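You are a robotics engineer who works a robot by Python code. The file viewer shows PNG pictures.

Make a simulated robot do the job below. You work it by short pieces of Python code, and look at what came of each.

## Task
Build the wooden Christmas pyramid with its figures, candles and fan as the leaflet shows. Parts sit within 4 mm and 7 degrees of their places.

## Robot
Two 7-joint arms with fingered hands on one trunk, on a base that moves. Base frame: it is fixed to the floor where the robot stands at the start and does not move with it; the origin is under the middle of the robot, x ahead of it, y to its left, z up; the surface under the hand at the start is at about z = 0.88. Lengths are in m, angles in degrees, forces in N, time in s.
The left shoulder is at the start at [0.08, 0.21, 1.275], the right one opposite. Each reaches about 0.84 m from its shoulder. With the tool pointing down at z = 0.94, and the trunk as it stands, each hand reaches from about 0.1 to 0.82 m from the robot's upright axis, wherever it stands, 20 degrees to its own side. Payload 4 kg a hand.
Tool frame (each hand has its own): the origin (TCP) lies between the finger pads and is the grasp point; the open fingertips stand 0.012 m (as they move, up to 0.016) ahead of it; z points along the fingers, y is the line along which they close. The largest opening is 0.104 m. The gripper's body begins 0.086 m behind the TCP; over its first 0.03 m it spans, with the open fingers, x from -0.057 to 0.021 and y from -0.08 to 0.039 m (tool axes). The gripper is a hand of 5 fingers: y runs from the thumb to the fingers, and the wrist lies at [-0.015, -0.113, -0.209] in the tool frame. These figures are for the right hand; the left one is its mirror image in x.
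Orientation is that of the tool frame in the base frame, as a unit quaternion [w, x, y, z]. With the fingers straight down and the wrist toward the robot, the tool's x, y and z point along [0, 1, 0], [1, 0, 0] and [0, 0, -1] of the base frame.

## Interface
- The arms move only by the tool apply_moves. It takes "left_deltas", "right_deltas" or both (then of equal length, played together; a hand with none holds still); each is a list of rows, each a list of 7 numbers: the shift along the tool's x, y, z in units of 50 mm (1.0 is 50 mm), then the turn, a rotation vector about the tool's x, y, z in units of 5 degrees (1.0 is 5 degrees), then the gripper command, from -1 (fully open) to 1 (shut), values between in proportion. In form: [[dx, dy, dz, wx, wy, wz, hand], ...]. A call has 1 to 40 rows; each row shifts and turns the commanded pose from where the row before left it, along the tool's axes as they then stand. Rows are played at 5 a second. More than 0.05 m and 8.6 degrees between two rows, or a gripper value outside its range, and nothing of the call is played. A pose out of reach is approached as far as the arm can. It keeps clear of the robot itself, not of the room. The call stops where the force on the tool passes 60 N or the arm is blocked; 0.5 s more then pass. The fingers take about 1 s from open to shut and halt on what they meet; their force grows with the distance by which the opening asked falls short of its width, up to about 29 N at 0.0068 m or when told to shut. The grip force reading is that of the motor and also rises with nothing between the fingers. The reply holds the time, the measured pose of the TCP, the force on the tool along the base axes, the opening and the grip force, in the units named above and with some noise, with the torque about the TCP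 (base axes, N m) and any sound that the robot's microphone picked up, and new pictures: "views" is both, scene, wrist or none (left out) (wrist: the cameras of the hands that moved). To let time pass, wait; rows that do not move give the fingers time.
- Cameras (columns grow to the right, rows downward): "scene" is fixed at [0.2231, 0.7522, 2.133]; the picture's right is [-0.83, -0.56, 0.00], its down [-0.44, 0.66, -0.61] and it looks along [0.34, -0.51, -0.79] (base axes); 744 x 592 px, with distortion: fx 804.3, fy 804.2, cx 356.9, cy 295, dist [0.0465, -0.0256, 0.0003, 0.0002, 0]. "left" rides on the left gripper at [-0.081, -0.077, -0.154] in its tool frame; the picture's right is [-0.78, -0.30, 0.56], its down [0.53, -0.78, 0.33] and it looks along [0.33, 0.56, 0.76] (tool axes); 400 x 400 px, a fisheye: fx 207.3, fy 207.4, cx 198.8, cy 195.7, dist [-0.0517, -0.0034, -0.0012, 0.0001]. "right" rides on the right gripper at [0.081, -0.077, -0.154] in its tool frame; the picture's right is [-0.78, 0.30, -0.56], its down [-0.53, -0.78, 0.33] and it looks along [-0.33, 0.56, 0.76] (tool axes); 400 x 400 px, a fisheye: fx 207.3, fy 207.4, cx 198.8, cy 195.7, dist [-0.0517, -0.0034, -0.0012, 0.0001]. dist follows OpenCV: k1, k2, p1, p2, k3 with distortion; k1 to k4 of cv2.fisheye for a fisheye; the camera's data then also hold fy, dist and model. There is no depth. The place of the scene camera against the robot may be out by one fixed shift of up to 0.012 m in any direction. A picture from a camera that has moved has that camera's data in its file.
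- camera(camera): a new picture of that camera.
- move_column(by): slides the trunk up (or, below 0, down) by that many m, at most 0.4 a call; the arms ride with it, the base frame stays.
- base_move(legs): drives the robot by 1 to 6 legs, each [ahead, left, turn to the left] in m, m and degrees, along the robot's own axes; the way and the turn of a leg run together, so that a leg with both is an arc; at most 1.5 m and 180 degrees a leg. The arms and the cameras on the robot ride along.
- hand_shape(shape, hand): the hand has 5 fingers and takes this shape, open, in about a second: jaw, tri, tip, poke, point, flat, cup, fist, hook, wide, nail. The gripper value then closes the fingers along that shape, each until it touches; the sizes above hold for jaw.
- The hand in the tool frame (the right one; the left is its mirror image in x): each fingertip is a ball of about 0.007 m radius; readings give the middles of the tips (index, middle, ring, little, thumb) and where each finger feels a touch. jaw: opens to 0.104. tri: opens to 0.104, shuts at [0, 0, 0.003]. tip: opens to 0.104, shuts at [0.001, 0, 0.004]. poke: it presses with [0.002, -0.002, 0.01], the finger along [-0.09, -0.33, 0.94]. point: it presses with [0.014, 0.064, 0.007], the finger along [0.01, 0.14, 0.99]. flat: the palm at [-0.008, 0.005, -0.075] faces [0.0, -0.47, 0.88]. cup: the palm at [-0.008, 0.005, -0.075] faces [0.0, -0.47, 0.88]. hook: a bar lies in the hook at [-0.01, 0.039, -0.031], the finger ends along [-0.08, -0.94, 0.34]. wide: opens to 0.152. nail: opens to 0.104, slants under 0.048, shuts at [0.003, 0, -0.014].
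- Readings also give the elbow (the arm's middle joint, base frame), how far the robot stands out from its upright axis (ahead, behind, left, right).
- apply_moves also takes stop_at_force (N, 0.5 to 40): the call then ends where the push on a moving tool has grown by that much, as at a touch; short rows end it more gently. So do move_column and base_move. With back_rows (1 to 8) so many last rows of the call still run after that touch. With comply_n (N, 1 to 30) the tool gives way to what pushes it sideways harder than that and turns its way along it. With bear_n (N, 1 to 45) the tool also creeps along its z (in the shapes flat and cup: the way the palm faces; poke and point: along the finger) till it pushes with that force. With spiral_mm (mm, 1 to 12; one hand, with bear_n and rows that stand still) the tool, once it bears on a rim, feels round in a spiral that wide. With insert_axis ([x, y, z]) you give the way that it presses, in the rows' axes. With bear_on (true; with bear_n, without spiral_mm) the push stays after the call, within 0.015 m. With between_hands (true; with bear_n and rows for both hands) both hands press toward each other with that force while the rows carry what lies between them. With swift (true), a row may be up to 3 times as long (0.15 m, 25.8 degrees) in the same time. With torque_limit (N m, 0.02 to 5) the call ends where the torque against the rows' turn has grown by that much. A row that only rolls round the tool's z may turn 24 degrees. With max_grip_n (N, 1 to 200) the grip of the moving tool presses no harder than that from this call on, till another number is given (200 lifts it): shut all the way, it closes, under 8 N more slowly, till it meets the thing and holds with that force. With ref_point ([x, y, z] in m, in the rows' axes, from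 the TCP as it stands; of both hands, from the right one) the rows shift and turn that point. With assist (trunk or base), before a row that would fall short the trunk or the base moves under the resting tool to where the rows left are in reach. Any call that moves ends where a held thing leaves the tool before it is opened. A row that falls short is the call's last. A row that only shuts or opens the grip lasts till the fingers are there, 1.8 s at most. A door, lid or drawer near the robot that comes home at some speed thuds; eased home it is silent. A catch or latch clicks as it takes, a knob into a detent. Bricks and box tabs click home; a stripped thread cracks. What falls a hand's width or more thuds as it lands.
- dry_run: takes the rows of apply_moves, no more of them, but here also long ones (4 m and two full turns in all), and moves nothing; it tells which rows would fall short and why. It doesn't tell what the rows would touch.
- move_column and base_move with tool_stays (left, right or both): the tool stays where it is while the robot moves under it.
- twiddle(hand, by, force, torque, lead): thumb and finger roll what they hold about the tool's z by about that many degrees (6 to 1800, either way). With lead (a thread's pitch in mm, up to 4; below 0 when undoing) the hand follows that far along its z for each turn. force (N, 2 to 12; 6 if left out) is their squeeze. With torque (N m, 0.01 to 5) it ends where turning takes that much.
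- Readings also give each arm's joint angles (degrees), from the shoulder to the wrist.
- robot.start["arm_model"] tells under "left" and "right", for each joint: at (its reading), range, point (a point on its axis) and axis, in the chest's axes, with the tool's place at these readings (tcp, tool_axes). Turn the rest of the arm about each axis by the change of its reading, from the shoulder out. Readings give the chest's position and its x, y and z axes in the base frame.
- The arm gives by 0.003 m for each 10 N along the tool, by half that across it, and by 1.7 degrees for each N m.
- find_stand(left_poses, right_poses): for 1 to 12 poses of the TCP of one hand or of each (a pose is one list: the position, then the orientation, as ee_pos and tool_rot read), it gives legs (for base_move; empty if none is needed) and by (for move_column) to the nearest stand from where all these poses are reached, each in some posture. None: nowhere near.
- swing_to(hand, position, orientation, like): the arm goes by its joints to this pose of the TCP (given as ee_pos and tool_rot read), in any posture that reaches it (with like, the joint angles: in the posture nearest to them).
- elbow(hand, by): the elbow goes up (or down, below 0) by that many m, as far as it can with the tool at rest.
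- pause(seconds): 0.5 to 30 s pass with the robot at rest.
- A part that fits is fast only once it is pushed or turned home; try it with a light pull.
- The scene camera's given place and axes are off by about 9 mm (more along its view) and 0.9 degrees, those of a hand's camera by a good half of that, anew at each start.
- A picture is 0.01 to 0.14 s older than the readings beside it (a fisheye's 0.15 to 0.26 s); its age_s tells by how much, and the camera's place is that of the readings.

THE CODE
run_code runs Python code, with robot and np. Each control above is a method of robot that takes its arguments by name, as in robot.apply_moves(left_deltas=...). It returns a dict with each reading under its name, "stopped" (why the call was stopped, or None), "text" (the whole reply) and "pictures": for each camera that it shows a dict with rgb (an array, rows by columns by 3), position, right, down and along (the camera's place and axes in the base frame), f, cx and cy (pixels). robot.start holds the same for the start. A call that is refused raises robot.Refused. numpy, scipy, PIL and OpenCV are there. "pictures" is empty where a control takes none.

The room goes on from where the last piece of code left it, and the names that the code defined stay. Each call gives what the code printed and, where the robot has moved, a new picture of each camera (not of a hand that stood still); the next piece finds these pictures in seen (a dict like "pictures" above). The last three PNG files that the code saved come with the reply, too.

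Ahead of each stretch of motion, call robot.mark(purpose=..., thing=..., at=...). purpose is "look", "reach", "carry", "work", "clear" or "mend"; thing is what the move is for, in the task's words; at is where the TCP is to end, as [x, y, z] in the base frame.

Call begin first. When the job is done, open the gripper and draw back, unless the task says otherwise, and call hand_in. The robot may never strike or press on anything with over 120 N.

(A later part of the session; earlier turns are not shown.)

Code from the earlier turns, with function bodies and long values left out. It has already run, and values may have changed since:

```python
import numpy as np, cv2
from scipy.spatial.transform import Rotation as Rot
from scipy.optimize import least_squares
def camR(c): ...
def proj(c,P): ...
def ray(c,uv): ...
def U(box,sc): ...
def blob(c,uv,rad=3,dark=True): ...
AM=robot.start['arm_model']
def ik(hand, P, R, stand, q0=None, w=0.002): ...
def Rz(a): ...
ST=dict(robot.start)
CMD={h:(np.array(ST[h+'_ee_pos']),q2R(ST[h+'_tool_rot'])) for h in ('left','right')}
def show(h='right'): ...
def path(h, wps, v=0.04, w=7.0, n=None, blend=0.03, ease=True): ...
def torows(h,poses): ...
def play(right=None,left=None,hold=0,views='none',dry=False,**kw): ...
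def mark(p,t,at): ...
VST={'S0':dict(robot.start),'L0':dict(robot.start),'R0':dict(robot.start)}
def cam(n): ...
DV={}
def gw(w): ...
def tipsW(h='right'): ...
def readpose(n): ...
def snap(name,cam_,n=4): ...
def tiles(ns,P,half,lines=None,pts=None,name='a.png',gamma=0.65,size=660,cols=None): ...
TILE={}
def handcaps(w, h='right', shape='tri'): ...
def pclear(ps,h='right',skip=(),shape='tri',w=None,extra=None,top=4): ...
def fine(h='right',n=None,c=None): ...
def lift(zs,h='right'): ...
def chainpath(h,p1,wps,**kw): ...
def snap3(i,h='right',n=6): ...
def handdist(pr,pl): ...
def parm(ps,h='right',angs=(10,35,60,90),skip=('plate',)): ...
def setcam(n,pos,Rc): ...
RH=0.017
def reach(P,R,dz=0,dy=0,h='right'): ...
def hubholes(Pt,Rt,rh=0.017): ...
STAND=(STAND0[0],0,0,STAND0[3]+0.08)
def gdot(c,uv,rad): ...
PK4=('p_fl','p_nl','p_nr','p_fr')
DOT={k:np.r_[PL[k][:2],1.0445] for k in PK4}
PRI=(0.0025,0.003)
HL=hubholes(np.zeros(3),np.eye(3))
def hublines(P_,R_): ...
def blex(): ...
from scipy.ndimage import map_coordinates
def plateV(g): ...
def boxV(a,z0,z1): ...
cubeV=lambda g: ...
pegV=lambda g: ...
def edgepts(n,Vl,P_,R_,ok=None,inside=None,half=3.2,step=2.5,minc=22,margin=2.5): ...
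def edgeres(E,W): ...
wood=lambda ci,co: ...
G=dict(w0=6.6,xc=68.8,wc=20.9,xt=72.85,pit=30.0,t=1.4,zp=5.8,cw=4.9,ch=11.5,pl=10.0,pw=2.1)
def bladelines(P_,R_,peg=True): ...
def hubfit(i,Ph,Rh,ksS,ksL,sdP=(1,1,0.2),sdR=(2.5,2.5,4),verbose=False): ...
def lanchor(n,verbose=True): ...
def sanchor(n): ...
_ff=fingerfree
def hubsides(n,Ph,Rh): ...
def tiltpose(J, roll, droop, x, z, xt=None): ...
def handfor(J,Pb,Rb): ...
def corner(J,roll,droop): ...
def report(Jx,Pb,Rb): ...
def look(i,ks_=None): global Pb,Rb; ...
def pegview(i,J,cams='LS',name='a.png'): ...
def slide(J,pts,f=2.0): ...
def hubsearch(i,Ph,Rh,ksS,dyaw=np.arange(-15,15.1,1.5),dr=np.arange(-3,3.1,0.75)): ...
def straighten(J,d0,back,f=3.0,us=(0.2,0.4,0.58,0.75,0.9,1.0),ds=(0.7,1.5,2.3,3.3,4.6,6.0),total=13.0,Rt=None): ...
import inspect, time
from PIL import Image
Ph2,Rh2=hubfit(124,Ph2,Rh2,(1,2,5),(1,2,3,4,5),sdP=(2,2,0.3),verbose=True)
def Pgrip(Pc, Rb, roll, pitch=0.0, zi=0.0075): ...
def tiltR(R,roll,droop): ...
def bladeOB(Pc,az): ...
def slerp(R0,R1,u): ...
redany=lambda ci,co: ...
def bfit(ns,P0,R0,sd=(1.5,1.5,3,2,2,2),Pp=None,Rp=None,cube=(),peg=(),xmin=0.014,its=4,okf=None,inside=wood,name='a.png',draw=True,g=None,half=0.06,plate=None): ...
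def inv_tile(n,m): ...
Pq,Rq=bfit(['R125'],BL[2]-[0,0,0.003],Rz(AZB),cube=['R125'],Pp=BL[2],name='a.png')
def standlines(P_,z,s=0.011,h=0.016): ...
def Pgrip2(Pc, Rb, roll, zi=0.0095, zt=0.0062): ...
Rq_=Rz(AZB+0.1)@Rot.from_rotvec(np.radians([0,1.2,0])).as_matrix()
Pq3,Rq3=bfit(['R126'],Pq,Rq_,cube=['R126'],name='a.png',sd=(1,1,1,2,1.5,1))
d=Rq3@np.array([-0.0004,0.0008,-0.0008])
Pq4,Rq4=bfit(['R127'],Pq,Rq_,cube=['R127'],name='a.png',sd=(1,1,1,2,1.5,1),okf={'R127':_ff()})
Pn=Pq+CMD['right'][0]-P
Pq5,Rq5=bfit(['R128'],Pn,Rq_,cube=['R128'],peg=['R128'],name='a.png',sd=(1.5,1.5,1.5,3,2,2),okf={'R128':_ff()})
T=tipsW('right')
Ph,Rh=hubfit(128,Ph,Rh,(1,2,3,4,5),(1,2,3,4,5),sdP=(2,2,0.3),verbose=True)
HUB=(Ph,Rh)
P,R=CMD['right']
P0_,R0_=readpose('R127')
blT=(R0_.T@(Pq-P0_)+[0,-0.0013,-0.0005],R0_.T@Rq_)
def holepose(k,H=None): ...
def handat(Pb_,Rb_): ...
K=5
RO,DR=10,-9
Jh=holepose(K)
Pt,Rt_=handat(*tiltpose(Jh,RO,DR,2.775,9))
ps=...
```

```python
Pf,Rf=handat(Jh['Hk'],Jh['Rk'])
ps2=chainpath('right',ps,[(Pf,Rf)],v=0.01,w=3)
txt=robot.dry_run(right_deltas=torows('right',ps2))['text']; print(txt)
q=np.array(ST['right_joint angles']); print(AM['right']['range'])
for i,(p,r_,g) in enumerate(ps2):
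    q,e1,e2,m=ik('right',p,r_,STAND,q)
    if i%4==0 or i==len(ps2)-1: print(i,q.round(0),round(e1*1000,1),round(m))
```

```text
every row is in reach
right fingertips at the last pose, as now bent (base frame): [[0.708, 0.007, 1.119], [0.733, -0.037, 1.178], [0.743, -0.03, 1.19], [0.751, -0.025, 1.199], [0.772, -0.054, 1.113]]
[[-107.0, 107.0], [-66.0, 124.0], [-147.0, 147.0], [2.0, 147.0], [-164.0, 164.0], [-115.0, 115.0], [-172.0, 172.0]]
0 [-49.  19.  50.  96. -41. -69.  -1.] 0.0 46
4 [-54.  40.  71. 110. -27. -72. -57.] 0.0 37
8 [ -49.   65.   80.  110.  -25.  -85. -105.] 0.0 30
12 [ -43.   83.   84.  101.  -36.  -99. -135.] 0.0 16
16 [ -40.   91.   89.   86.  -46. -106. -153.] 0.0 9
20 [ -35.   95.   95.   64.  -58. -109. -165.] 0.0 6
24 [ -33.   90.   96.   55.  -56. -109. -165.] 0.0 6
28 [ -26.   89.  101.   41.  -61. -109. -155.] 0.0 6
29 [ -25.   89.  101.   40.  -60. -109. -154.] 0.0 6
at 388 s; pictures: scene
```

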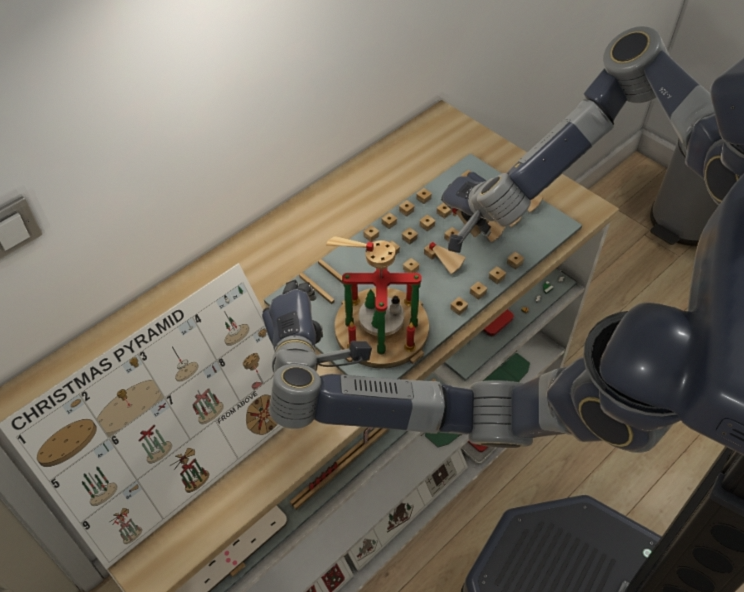

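```python
mark('carry','fan blade 3',Pf)
r=play(right=ps,hold=4); show('right'); print(ST['right_fingertips'],ST['right_touch'],ST['right_joint angles'],ST['right_elbow'])
snap3(129); lanchor('L129'); print(sanchor('S129'))
P,R=CMD['right']; Pb=P+R@blT[0]; Rb=R@blT[1]
L_=bladelines(Pb,Rb)+hublines(*HUB)
tiles(['R129','S129','L129'],Pb+Rb@[0.02,0,-0.008],0.07,size=640,gamma=0.6,lines=L_,pts=np.array([DOT[k] for k in DOT]),name='a.png')
tiles(['R129','S129','L129'],Pb+Rb@[-0.005,0,-0.012],0.03,size=640,gamma=0.6,name='b.png')
```

```text
t 395.7 right P [ 0.7378 -0.0221  1.1482] err mm [0.3 3.5 1.3] rot err [-0.24 -0.13  0.06] F [-0.2, 0.4, 0.4] T [-0.01, -0.01, 0.02] w 0.0796 gf 8.7 stopped None
[[0.0, 0.0428, 0.0039], [-0.0093, -0.0022, -0.059], [-0.0254, -0.0045, -0.0659], [-0.0364, -0.0053, -0.0713], [-0.0003, -0.0446, 0.0037]] [[-0.0002, 0.0392, 0.0036], None, None, None, [0.0009, -0.0402, 0.0018]] [17.1, 68.2, -51.1, 60.6, 89.3, -90.8, -113.1] [0.4983, -0.3076, 1.2365]
fine right [ 0.7382 -0.0227  1.1475] vs cmd mm [0.7 2.9 0.6] deg [-0.24 -0.14  0.02]
L129 shift px [-0.22  0.23] cc 0.997
[ 0.1335 -0.2076]
at 396 s; pictures: scene, right, a.png, b.png
```

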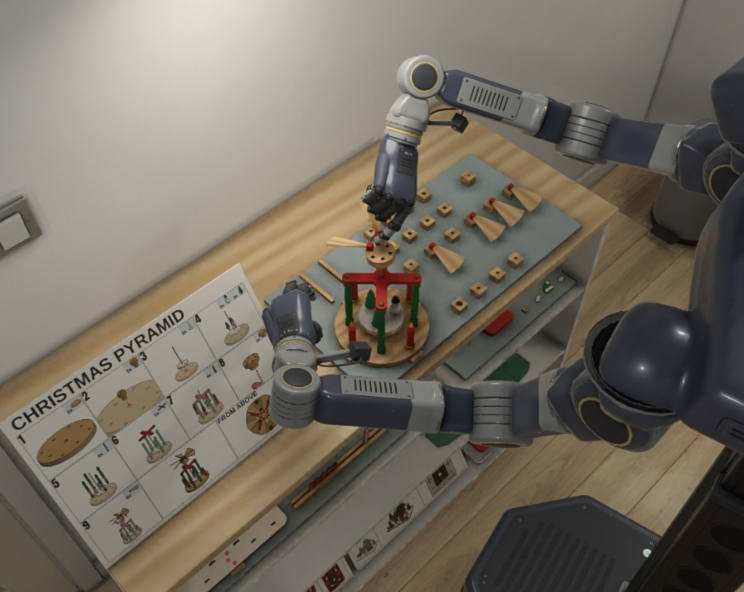

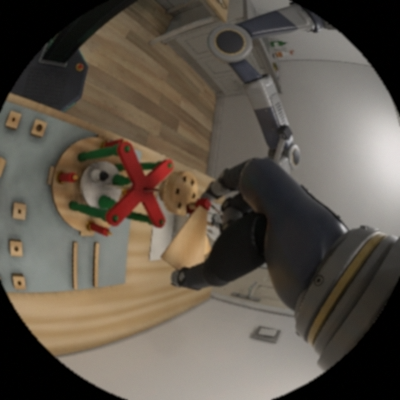

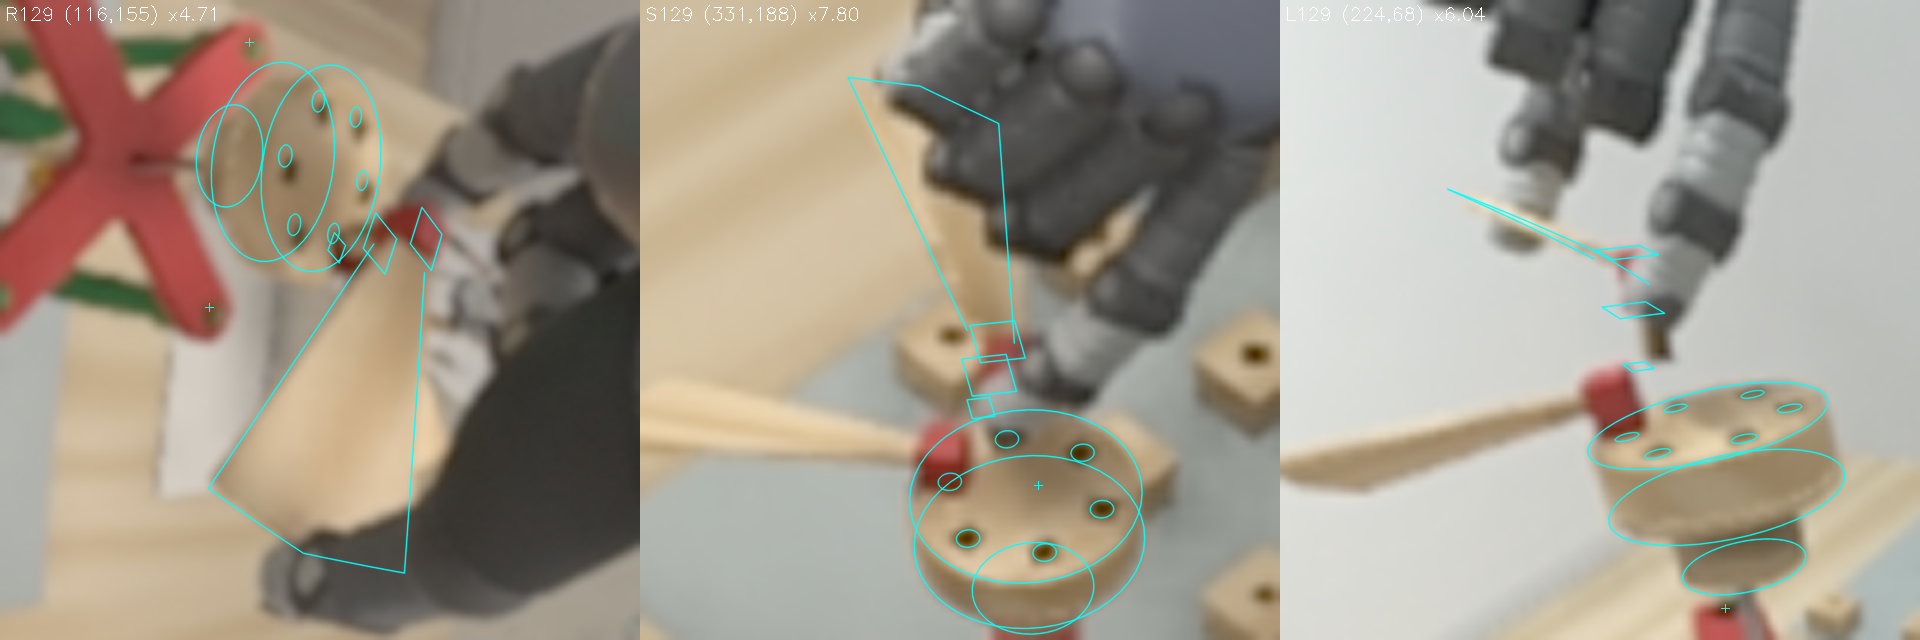

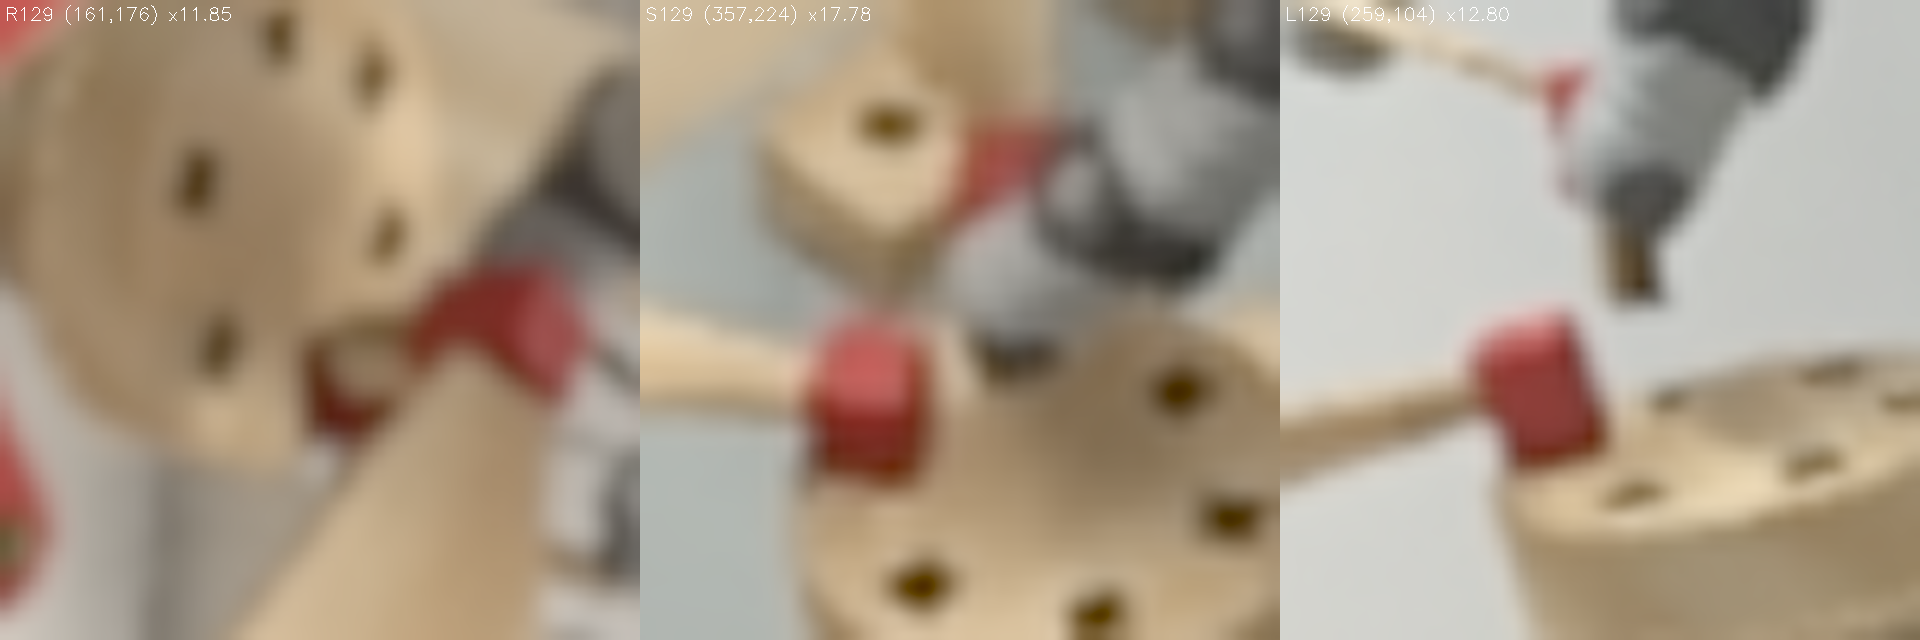

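```python
print(PRI,{k:v.round(4) for k,v in DOT.items()})
def shiftcam(n,d):
    c=cam(n); setcam(n,c['position']+np.array(d),camR(c))
tiles(['R129'],np.array([0.70,0.008,1.06]),0.10,size=1200,gamma=0.6,lines=hublines(*HUB),pts=np.array([DOT[k] for k in DOT]),name='a.png')
```

```text
(0.0025, 0.003) {'p_fl': array([0.7521, 0.0386, 1.0445]), 'p_nl': array([0.6694, 0.0572, 1.0445]), 'p_nr': array([ 0.6505, -0.0256,  1.0445]), 'p_fr': array([ 0.734 , -0.0443,  1.0445])}
at 396 s; pictures: a.png
```

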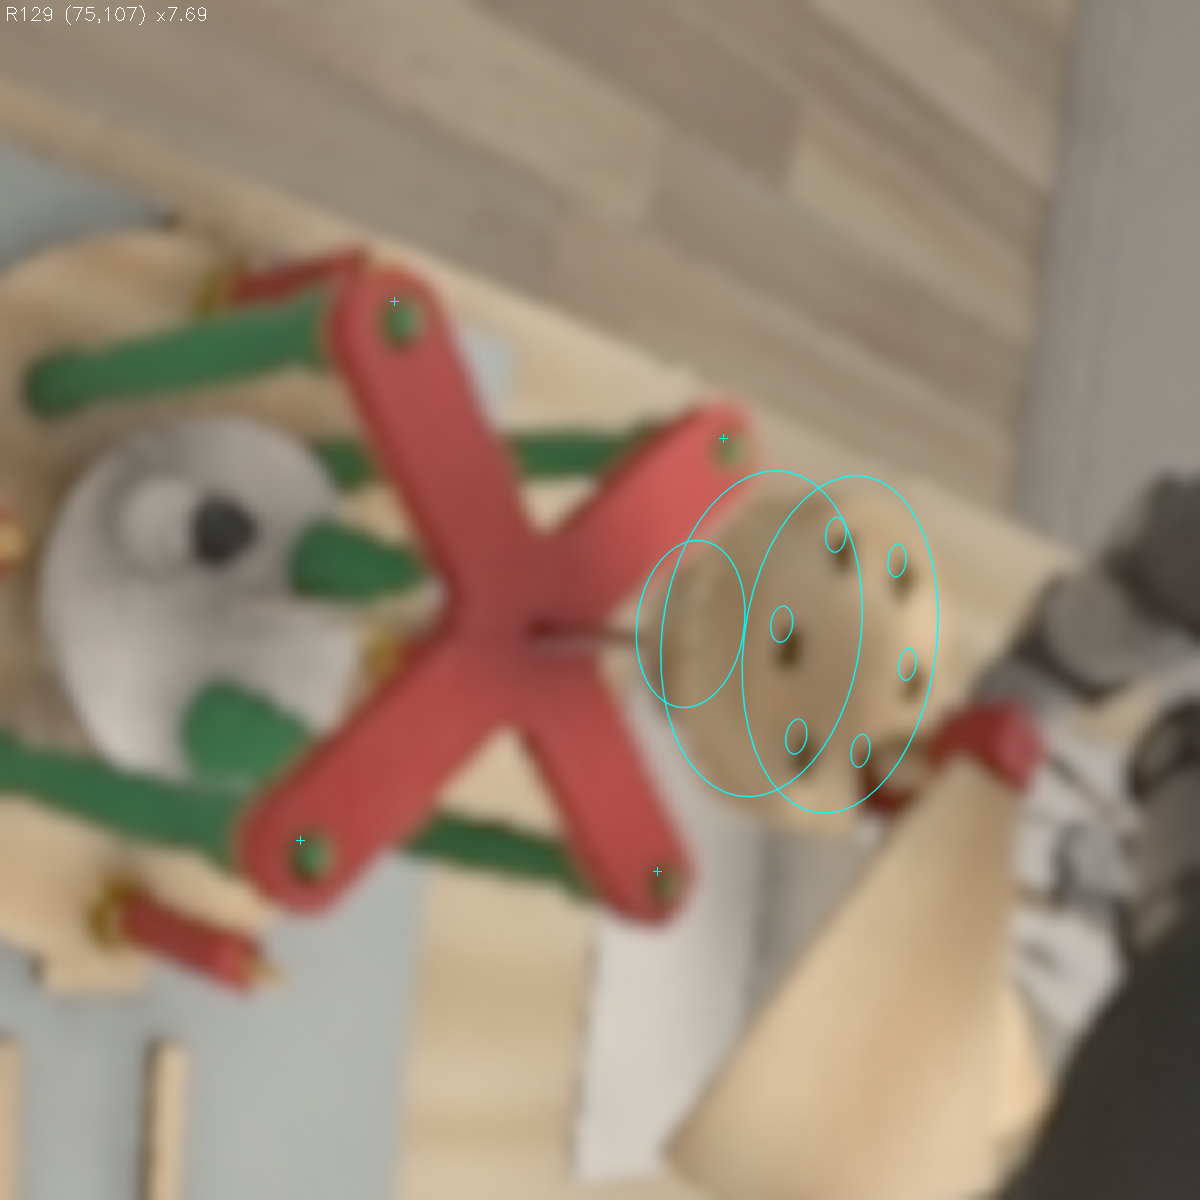

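```python
def rv2R(v): return Rot.from_rotvec(np.radians(v)).as_matrix()
def handocc(i,m=0.0015):
    # ray test against the right hand's capsule model
    P,R=readpose('R%d'%i); S,r,N=handcaps(0.077,'right','tip'); S=S.copy(); tl=np.array(VST['R%d'%i]['right_fingertips'])
    k=N=='index'; w=np.clip((S[k,2]+0.06)/0.064,0,1); S[k]+=np.outer(w,tl[0]-S[k][-1])
    k=N=='thumb'; w=np.clip((S[k,2]+0.06)/0.063,0,1); S[k]+=np.outer(w,tl[4]-S[k][-1])
    keep=~np.isin(N,['camera','bracket','wrist']); Q=S[keep]@R.T+P+HOFF; r=r[keep]+m
    def ok(q,w,c):
        d=w-c['position']; L=np.linalg.norm(d); d=d/L; t=np.clip((Q-c['position'])@d,0.06,L-0.004)
        return (np.linalg.norm(c['position']+t[:,None]*d-Q,axis=1)-r).min()>0
    return ok
HOFF=np.zeros(3); PL=0.011
def rsearch(n,Ph,Rh,kk,rng=5):
    c=cam(n); g=cv2.GaussianBlur(c['f32'].mean(2).astype(np.float32),(0,0),0.8); g=g/cv2.GaussianBlur(g,(0,0),3.5); u=proj(c,hubholes(Ph,Rh)[list(kk)]); best=None
    for a in np.arange(-rng,rng+.1,0.5):
        for b in np.arange(-rng,rng+.1,0.5):
            e=map_coordinates(g,[u[:,1]+b,u[:,0]+a],order=1).sum()
            if best is None or e<best[0]: best=(e,a,b)
    L=np.linalg.norm(Ph-c['position'])/c['f']; d=-(c['right']*best[1]+c['down']*best[2])*L; shiftcam(n,d); return d
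def jfit(i,K,holes,dots=PK4,plate='RSL',cube='R',peg='L',H0=None,sdH=(1.5,1.5,0.3,1.5,1.5,1.5),sdI=(1,1.5,1.5,2.5,1.5,1.5),sdPL=1.0,its=4,name='a.png',pts=(),xmin=0.014,sides=True,touch=True,search=True,start=None,half=0.055,quiet=False):
    global HOFF
    nR='R%d'%i; DV.pop(nR,None); c0=cam(nR); Ph0,Rh0=H0 or HUB; Pw,Rw=readpose(nR)
    x=np.zeros(27)
    if search: x[6:9]=rsearch(nR,Ph0,Rh0,holes['R'])*1e3; DV.pop(nR,None)
    else: x[6:9]=HOFF*1e3
    if start is not None: x[:]=start
    def un(x):
        Ph=Ph0+x[:3]*1e-3; Rh=rv2R(x[3:6])@Rh0; dR=rv2R(x[9:12]); f_=lambda p:Pw+x[6:9]*1e-3+dR@(p-Pw)
        Pi=blT[0]+blT[1]@x[12:15]*1e-3; Ri=blT[1]@rv2R(x[15:18])
        return Ph,Rh,f_(c0['position']),dR@camR(c0),f_(Pw+Rw@Pi),dR@Rw@Ri,Pi,Ri
    tc=VST[nR]['right_touch']
    for it in range(its):
        Ph,Rh,cp,cR,Pb,Rb,Pi,Ri=un(x); setcam(nR,cp,cR); HOFF=x[6:9]*1e-3; ok=handocc(i); g=dict(G,pl=PL*1e3+x[20]); O=[]; E=[]
        for v,kk in holes.items():
            c=cam(v+str(i))
            for k in kk: O.append((v,blob(c,proj(c,hubholes(Ph,Rh)[k])[0],2.4),'h',HL[k],{'S':0.15,'L':0.25,'R':0.25}[v]))
        c=cam(nR)
        for k in dots: O.append(('R',gdot(c,proj(c,DOT[k]+[x[18]*1e-3,x[19]*1e-3,0])[0],max(2.3,0.0042*c['f']/np.linalg.norm(c['position']-DOT[k]))),'d',DOT[k],0.3))
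        O+=list(pts)
        SD=[(cam('L%d'%i)['position'],ray(cam('L%d'%i),u),r_) for _,u,r_,_ in hubsides('L%d'%i,Ph,Rh)] if sides else []
        for v in 'RSL':
            n=v+str(i)
            if v in plate: E.append((v,'p',edgepts(n,plateV(g),Pb,Rb,ok=lambda q,w,c:q[0]>xmin and ok(q,w,c),inside=wood,half=3.8 if it<2 else 3.0)))
            if v in cube: E.append((v,'c',edgepts(n,cubeV(g),Pb,Rb,ok=ok,inside=redany,half=3.0,margin=1.8,step=1.8)))
            if v in peg: E.append((v,'g',edgepts(n,pegV(g),Pb,Rb,ok=lambda q,w,c:q[2]<-0.005,inside=None,half=3.2 if it<1 else 2.3,margin=1.2,step=1.2)))
        E=[e for e in E if e[2]]; ER={}
        for j,e in enumerate(E):
            if e[0]=='R': ER[j]=np.array([k[3] for k in e[2]])@cR
        def res(x,parts=False):
            Ph,Rh,cp,cR,Pb,Rb,Pi,Ri=un(x); g=dict(G,pl=PL*1e3+x[20]); cc=dict(c0); cc['position']=cp; cc['right'],cc['down'],cc['along']=cR.T; out=[]; r1=[]
            for v,u,kind,q,sg in O:
                W=Ph+Rh@q if kind=='h' else (q+[x[18]*1e-3,x[19]*1e-3,0] if kind=='d' else Pb+Rb@(q(g) if callable(q) else q))
                r1.append((proj(cc if v=='R' else CS[v],W)[0]-u)/sg)
            out.append(np.concatenate(r1))
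            out.append(np.array([(abs((Ph-p)@np.cross(d,Rh[:,2]))/np.linalg.norm(np.cross(d,Rh[:,2]))-r_)*1e3-x[24] for p,d,r_ in SD])/0.3)
            for j,(v,kind,e) in enumerate(E):
                W={'p':plateV,'c':cubeV,'g':pegV}[kind](g)@Rb.T+Pb
                if v=='R': e=[(k[0],k[1],k[2],cR@d,cp)+k[5:] for k,d in zip(e,ER[j])]
                gr=x[21+'RSL'.index(v)] if kind=='p' else x[25+(kind=='g')]
                out.append((edgeres(e,W)-gr)/({'p':0.4,'c':0.5,'g':0.25}[kind]*np.array([k[8] for k in e])*1e3/np.array([k[7] for k in e])))
            if touch and tc[0] and tc[4]:
                a=Ri.T@(np.array(tc[0])-Pi)*1e3; b=Ri.T@(np.array(tc[4])-Pi)*1e3
                out.append(np.array([(a[0]+5)/1.0,(b[0]-73.15+0.2*abs(b[1]))/1.0,((b[2]-6)*0.866-b[1]*0.5)/1.5]))
            out.append(x/np.r_[sdH,3,3,3,0.3,0.3,0.3,sdI,1.2,1.2,sdPL,0.3,0.4,0.3,0.4,0.4,0.4])
            return out if parts else np.concatenate(out)
        CS={v:cam(v+str(i)) for v in 'SL'}
        s=least_squares(res,x,loss='soft_l1',diff_step=None,x_scale=1.0); x=s.x
    Ph,Rh,cp,cR,Pb,Rb,Pi,Ri=un(x); setcam(nR,cp,cR); HOFF=x[6:9]*1e-3; C=np.linalg.inv(s.jac.T@s.jac); pl=PL+x[20]*1e-3
    J=dict(Ph=Ph,Rh=Rh,Pb=Pb,Rb=Rb,pl=pl,x=x,inh=(Pi,Ri),off={v+str(i):np.zeros(3) for v in 'RSL'},**holepose(K,(Ph,Rh))); J['tip']=Pb-Rb[:,2]*pl
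    def tipf(x):
        Ph,Rh,_,_,Pb,Rb,_,_=un(x); h=holepose(K,(Ph,Rh)); return h['Rk'].T@(Pb-Rb[:,2]*(PL+x[20]*1e-3)-h['Hk'])*1e3
    Jt=np.stack([(tipf(x+0.01*e)-tipf(x))/0.01 for e in np.eye(27)],1); rr=res(x,True)
    if not quiet:
        print('pts',[(o[0]+o[2],*r_.round(1).tolist()) for o,r_ in zip(O,rr[0].reshape(-1,2))]); print('edges',[(e[0]+e[1],len(e[2]),round(float(np.sqrt((r_**2).mean())),1)) for e,r_ in zip(E,rr[2:])],'touch',rr[-2].round(1) if touch else '')
    print('hub',Ph.round(4),'yaw',np.degrees(np.arctan2(Rh[1,0],Rh[0,0])).round(1),'tilt',np.degrees(Rh[:2,2]).round(1),'hand off',x[6:12].round(1),'in hand',x[12:18].round(1),'frame',x[18:20].round(1),'peg',round(pl*1e3,1),'grow',x[21:].round(2))
    print('tip-hole',tipf(x).round(2),'sd',np.sqrt(np.diag(Jt@C@Jt.T)).round(2),'roll,droop,yaw',np.degrees(Rot.from_matrix(J['Rk'].T@Rb).as_rotvec()).round(1),'sd',np.sqrt(np.diag(C))[15:18].round(1))
    if name:
        g=dict(G,pl=pl*1e3); cl=lambda A:np.vstack([A,A[:1]]); L_=bladelines(Pb,Rb,peg=False)+[cl(pegV(g)[4:])@Rb.T+Pb,cl(pegV(g)[:4])@Rb.T+Pb]+[cl(boxV(2.775,0,0)[:4])@holepose(k,(Ph,Rh))['Rk'].T+holepose(k,(Ph,Rh))['Hk'] for k in range(6)]
        rows=[]
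        for ctr,hf in ((Pb+Rb@[0.02,0,-0.004],half),(J['Hk']+[0,0,0.006],0.02)):
            ims=[]
            for v in 'RSL':
                n=v+str(i); tiles([n],ctr,hf,size=620,gamma=0.6,lines=L_,name=name); a=np.array(Image.open(name)).copy()
                for m in [k[6] for e in E if e[0]==v for k in e[2]]+[o[1] for o in O if o[0]==v]: cv2.circle(a,tuple(np.round(inv_tile(n,m)).astype(int).tolist()),2,(255,0,255),-1)
                ims.append(a)
            rows.append(np.hstack(ims))
        Image.fromarray(np.vstack(rows)).save(name)
    return J
t0=time.time()
J=jfit(129,5,{'R':(1,2,3,4,5),'S':(1,2,3,4),'L':(1,2,3,4)}); print(time.time()-t0)
```

```text
pts [('Rh', 0.9, -0.8), ('Rh', 0.9, 0.8), ('Rh', 0.6, 1.7), ('Rh', -0.4, -1.3), ('Rh', -0.1, 1.9), ('Sh', 1.4, -0.1), ('Sh', 0.3, -0.2), ('Sh', -0.5, 0.1), ('Sh', 3.1, -0.8), ('Lh', -0.4, 1.2), ('Lh', 0.5, 0.9), ('Lh', -0.1, 0.8), ('Lh', -0.2, 0.2), ('Rd', -0.4, -0.7), ('Rd', -1.8, 0.6), ('Rd', 0.3, -0.7), ('Rd', 0.4, 1.0)]
edges [('Rp', 26, 2.3), ('Rc', 13, 0.9), ('Sp', 10, 2.4), ('Lp', 4, 1.1), ('Lg', 10, 0.4)] touch [-2.5 -1.1  0.4]
hub [0.7036 0.0083 1.1108] yaw 16.6 tilt [3.5 0.6] hand off [-3.2 -1.1 -0.8  0.1  0.1 -0.1] in hand [-0.3 -1.3  2.6  2.4  0.2  0.8] frame [-0.5  0.6] peg 12.9 grow [-0.35 -0.19  0.55 -0.18 -0.2  -0.31]
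tip-hole [-1.29  1.18 10.87] sd [0.55 0.35 0.37] roll,droop,yaw [12.1 -9.3  1.1] sd [1.2 0.5 0.4]
6.8686683177948
at 396 s; pictures: a.png
```

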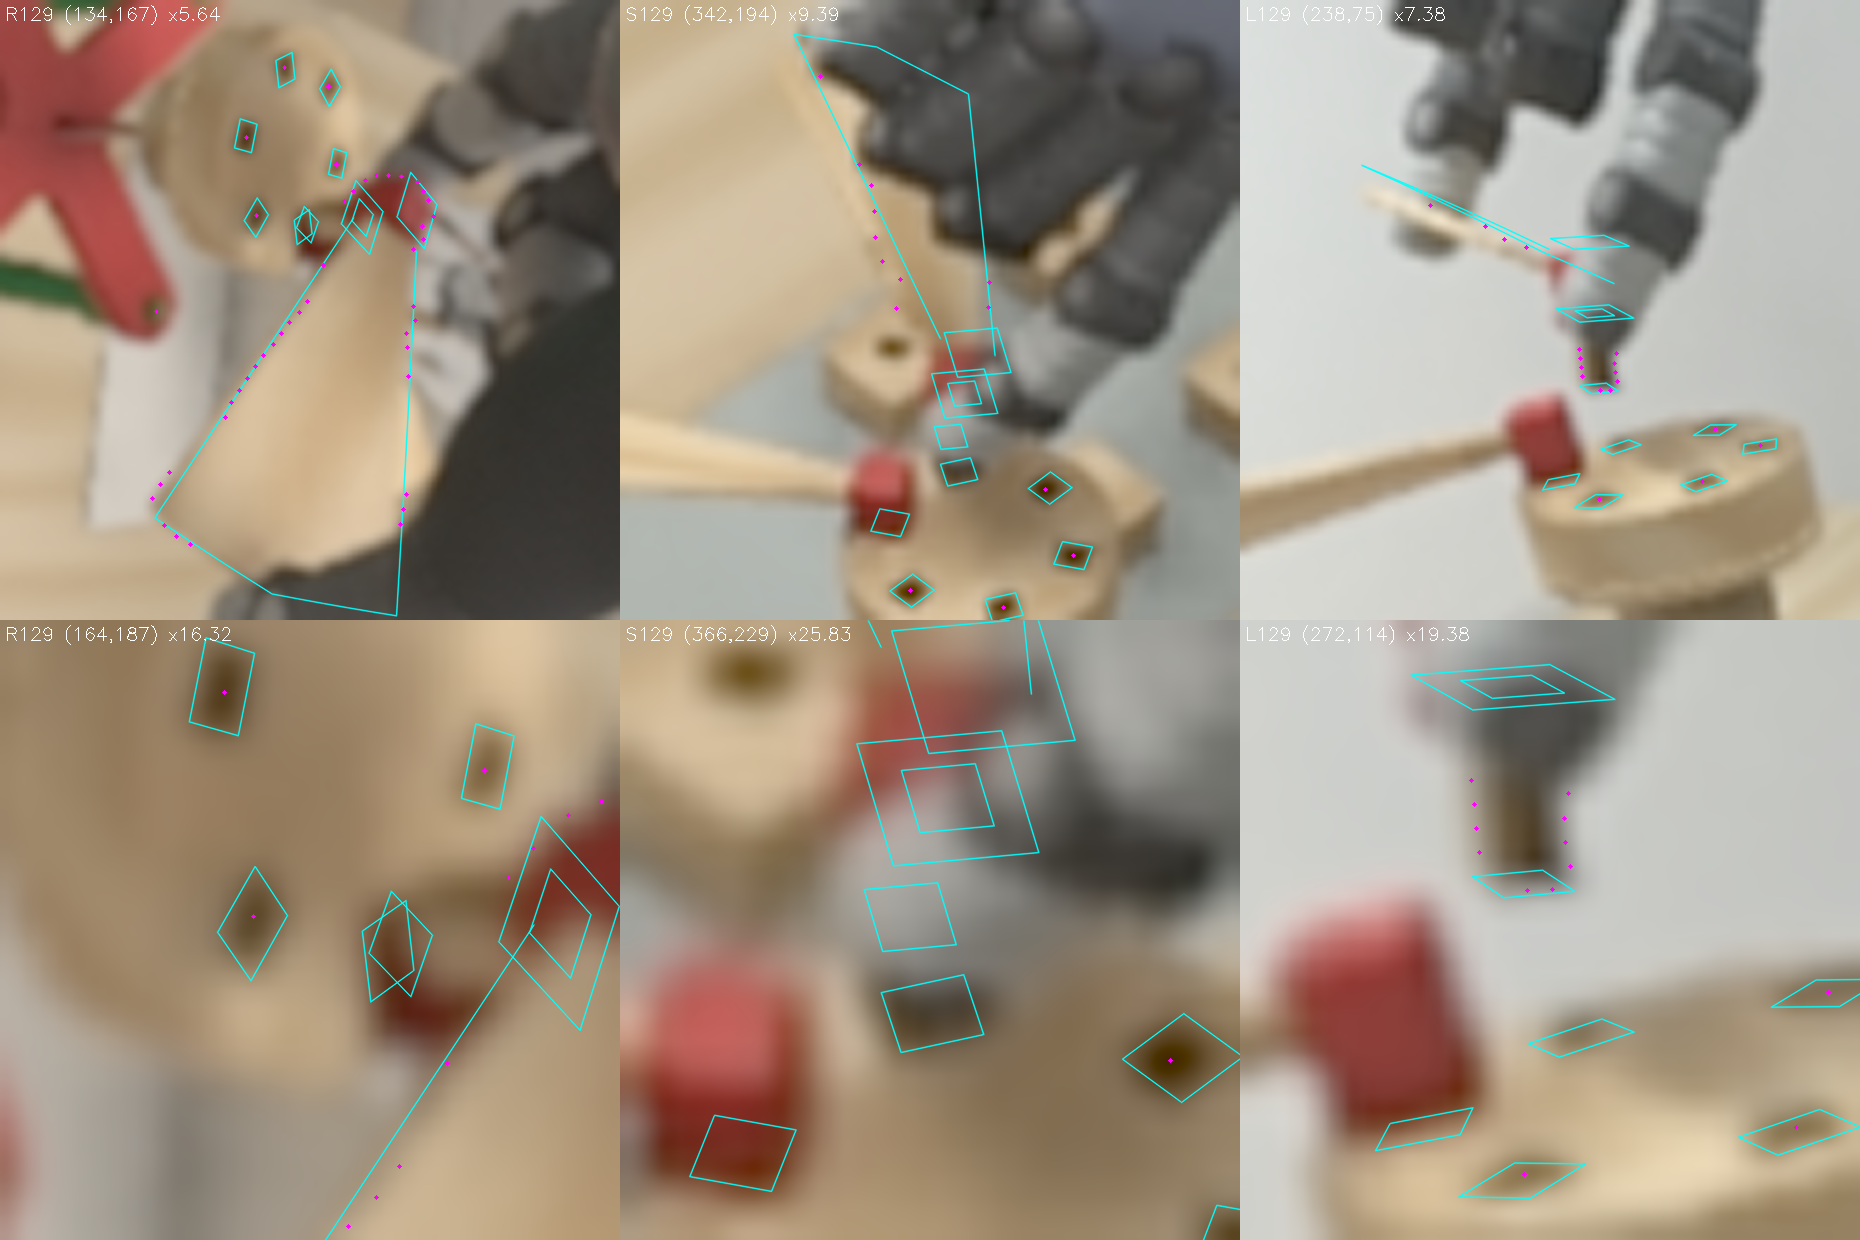

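```python
def zoom(n,ctr,half,size=900,gamma=1.0,lines=None,stretch=True,pts=None):
    c=cam(n); u=proj(c,ctr)[0].round().astype(int); s=int(max(6,round(half*c['f']/np.linalg.norm(c['position']-ctr))))
    a=c['f32'][u[1]-s:u[1]+s,u[0]-s:u[0]+s].astype(np.float32); k=size/(2*s)
    a=cv2.resize(a,(size,size),interpolation=cv2.INTER_CUBIC)
    if stretch: lo,hi=np.percentile(a,0.5),np.percentile(a,99.8); a=(a-lo)/(hi-lo)*255
    a=(np.clip(a/255,0,1)**gamma*255).astype(np.uint8).copy(); TILE[n]=U((u[0]-s,u[1]-s),k)
    for L in lines or []: cv2.polylines(a,[np.round(inv_tile(n,proj(c,L))*8).astype(np.int32)],False,(0,255,255),1,cv2.LINE_AA,3)
    for p in ([] if pts is None else pts): cv2.drawMarker(a,tuple(np.round(inv_tile(n,proj(c,p)[0])).astype(int).tolist()),(255,0,255),cv2.MARKER_CROSS,10,1)
    cv2.putText(a,'%s x%.1f'%(n,k),(5,20),0,0.6,(255,255,255),1); return a
Image.fromarray(np.hstack([zoom('L129',J['Pb']+J['Rb']@[0.02,0,-0.002],0.034),zoom('R129',J['Pb']+J['Rb']@[0.0,0,-0.005],0.024,gamma=0.8)])).save('a.png')
Image.fromarray(np.hstack([zoom('R128',Pq5+Rq5@[0.0,0,-0.002],0.024,gamma=0.8),zoom('S129',J['Pb']+J['Rb']@[0.025,0,0],0.05)])).save('b.png')
```

```text
at 396 s; pictures: a.png, b.png
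```

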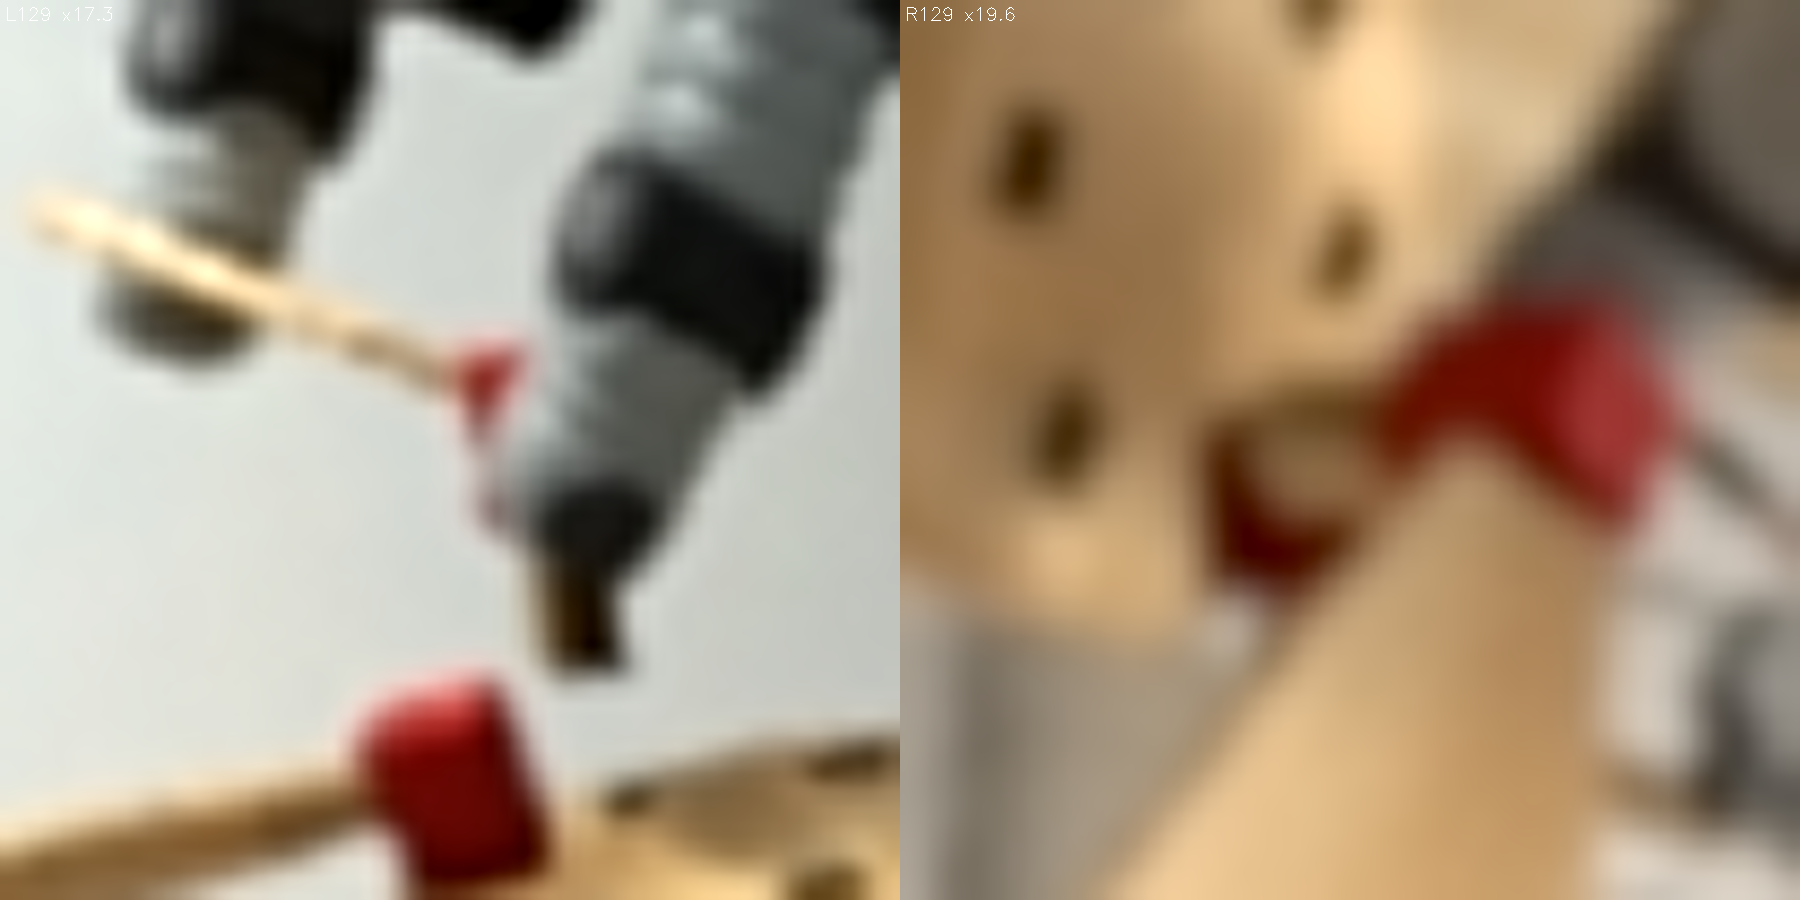

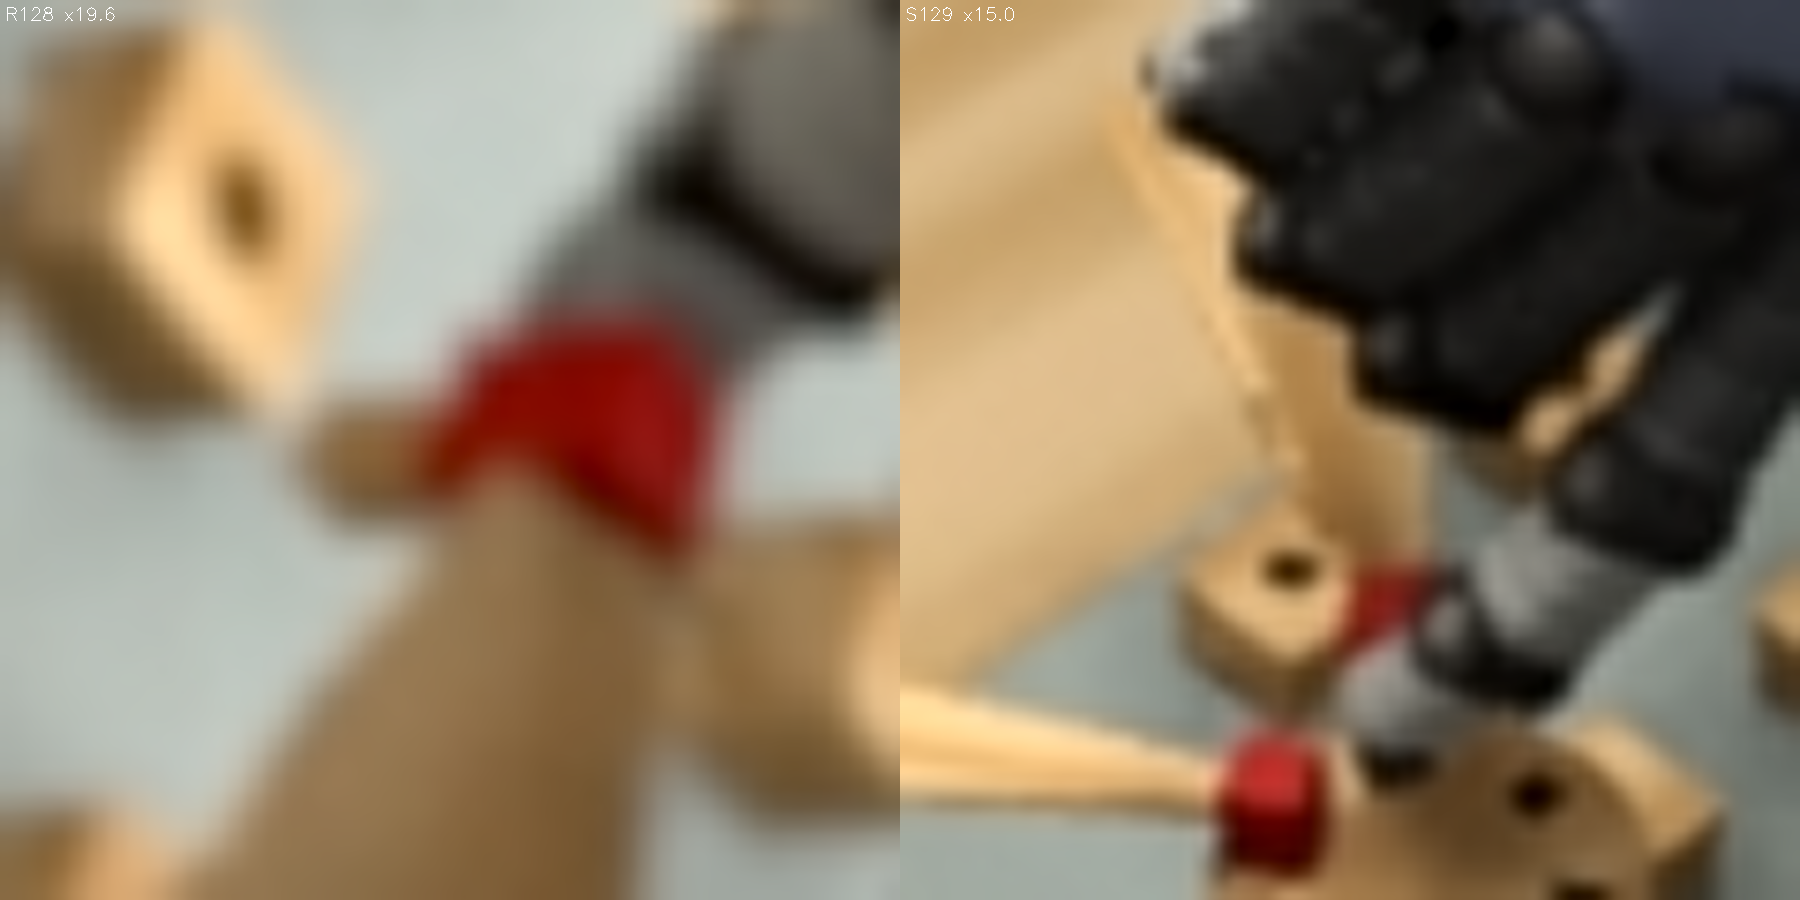

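```python
src=inspect.getsource(jfit)
src=src.replace("def jfit(i,K,holes,","def jfit(i,K,holes,lines=(),")
src=src.replace("            if touch and tc[0] and tc[4]:","            if len(lines): out.append(np.array([(lambda A,Bq,p,d:((A-p)@np.cross(d,Bq-A))/np.linalg.norm(np.cross(d,Bq-A)))(Pb+Rb@a_,Pb+Rb@b_,*((cp,ray(cc,u)) if v=='R' else (CS[v]['position'],ray(CS[v],u))))*1e3/sg for v,u,a_,b_,sg in lines]))\n            if touch and tc[0] and tc[4]:")
src=src.replace("'touch',rr[-2].round(1) if touch else '')","'rest',[r_.round(1) for r_ in rr[2+len(E):-1]])")
JSRC=src; exec(src); PL=0.012
MV=(plateV(G)[:5]+plateV(G)[5:])/2   # mid-plane outline: low root, low corner, tip, high corner, high root
zoom('L129',J['Pb']+J['Rb']@[0.02,0,-0.002],0.034); TLz=TILE['L129']; zoom('S129',J['Pb']+J['Rb']@[0.025,0,0],0.05); TSz=TILE['S129']
ln=[('L',TLz(70,223),MV[3],MV[4],0.3),('L',TLz(230,288),MV[3],MV[4],0.3),('L',TLz(420,368),MV[3],MV[4],0.3),('S',TSz(1140-900,160),MV[3],MV[4],0.4),('S',TSz(1225-900,325),MV[3],MV[4],0.4),('S',TSz(1292-900,455),MV[3],MV[4],0.4)]
pt=[('L',TLz(28,205),'b',MV[3],0.6),('S',TSz(1110-900,100),'b',MV[3],0.8)]
J=jfit(129,5,{'R':(1,2,3,4,5),'S':(1,2,3),'L':(1,2,3,4)},lines=ln,pts=pt,plate='R',sdPL=0.3)
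```

```text
pts [('Rh', 0.7, -0.8), ('Rh', 0.6, 0.3), ('Rh', 0.6, 0.8), ('Rh', -0.3, -2.2), ('Rh', 0.1, 1.5), ('Sh', 1.5, -0.8), ('Sh', 0.2, -0.6), ('Sh', -0.4, -0.3), ('Lh', -0.5, 1.5), ('Lh', 0.4, 1.4), ('Lh', -0.1, 1.0), ('Lh', 0.0, -0.1), ('Rd', -0.1, -0.4), ('Rd', -1.7, 0.4), ('Rd', 0.1, -1.2), ('Rd', 0.5, 1.3), ('Lb', -2.5, -1.3), ('Sb', -0.5, -0.4)]
edges [('Rp', 25, 1.7), ('Rc', 12, 1.0), ('Lg', 10, 0.7)] rest [array([-1.2, -1. , -0.4,  0.7,  0.9,  1.1]), array([-2.4, -0.9,  1. ])]
hub [0.7037 0.008  1.1106] yaw 16.3 tilt [3.3 1. ] hand off [-2.7 -0.5 -1.7  0.2  0.3 -0.1] in hand [-0.4 -1.2  2.3 -1.6  0.5  1.2] frame [-0.4  0.7] peg 11.9 grow [-0.15 -0.   -0.   -0.15 -0.14 -0.35]
tip-hole [-1.84  1.19 10.67] sd [0.48 0.36 0.32] roll,droop,yaw [ 8.2 -8.5  1.5] sd [1.  0.5 0.5]
at 396 s; pictures: a.png
```

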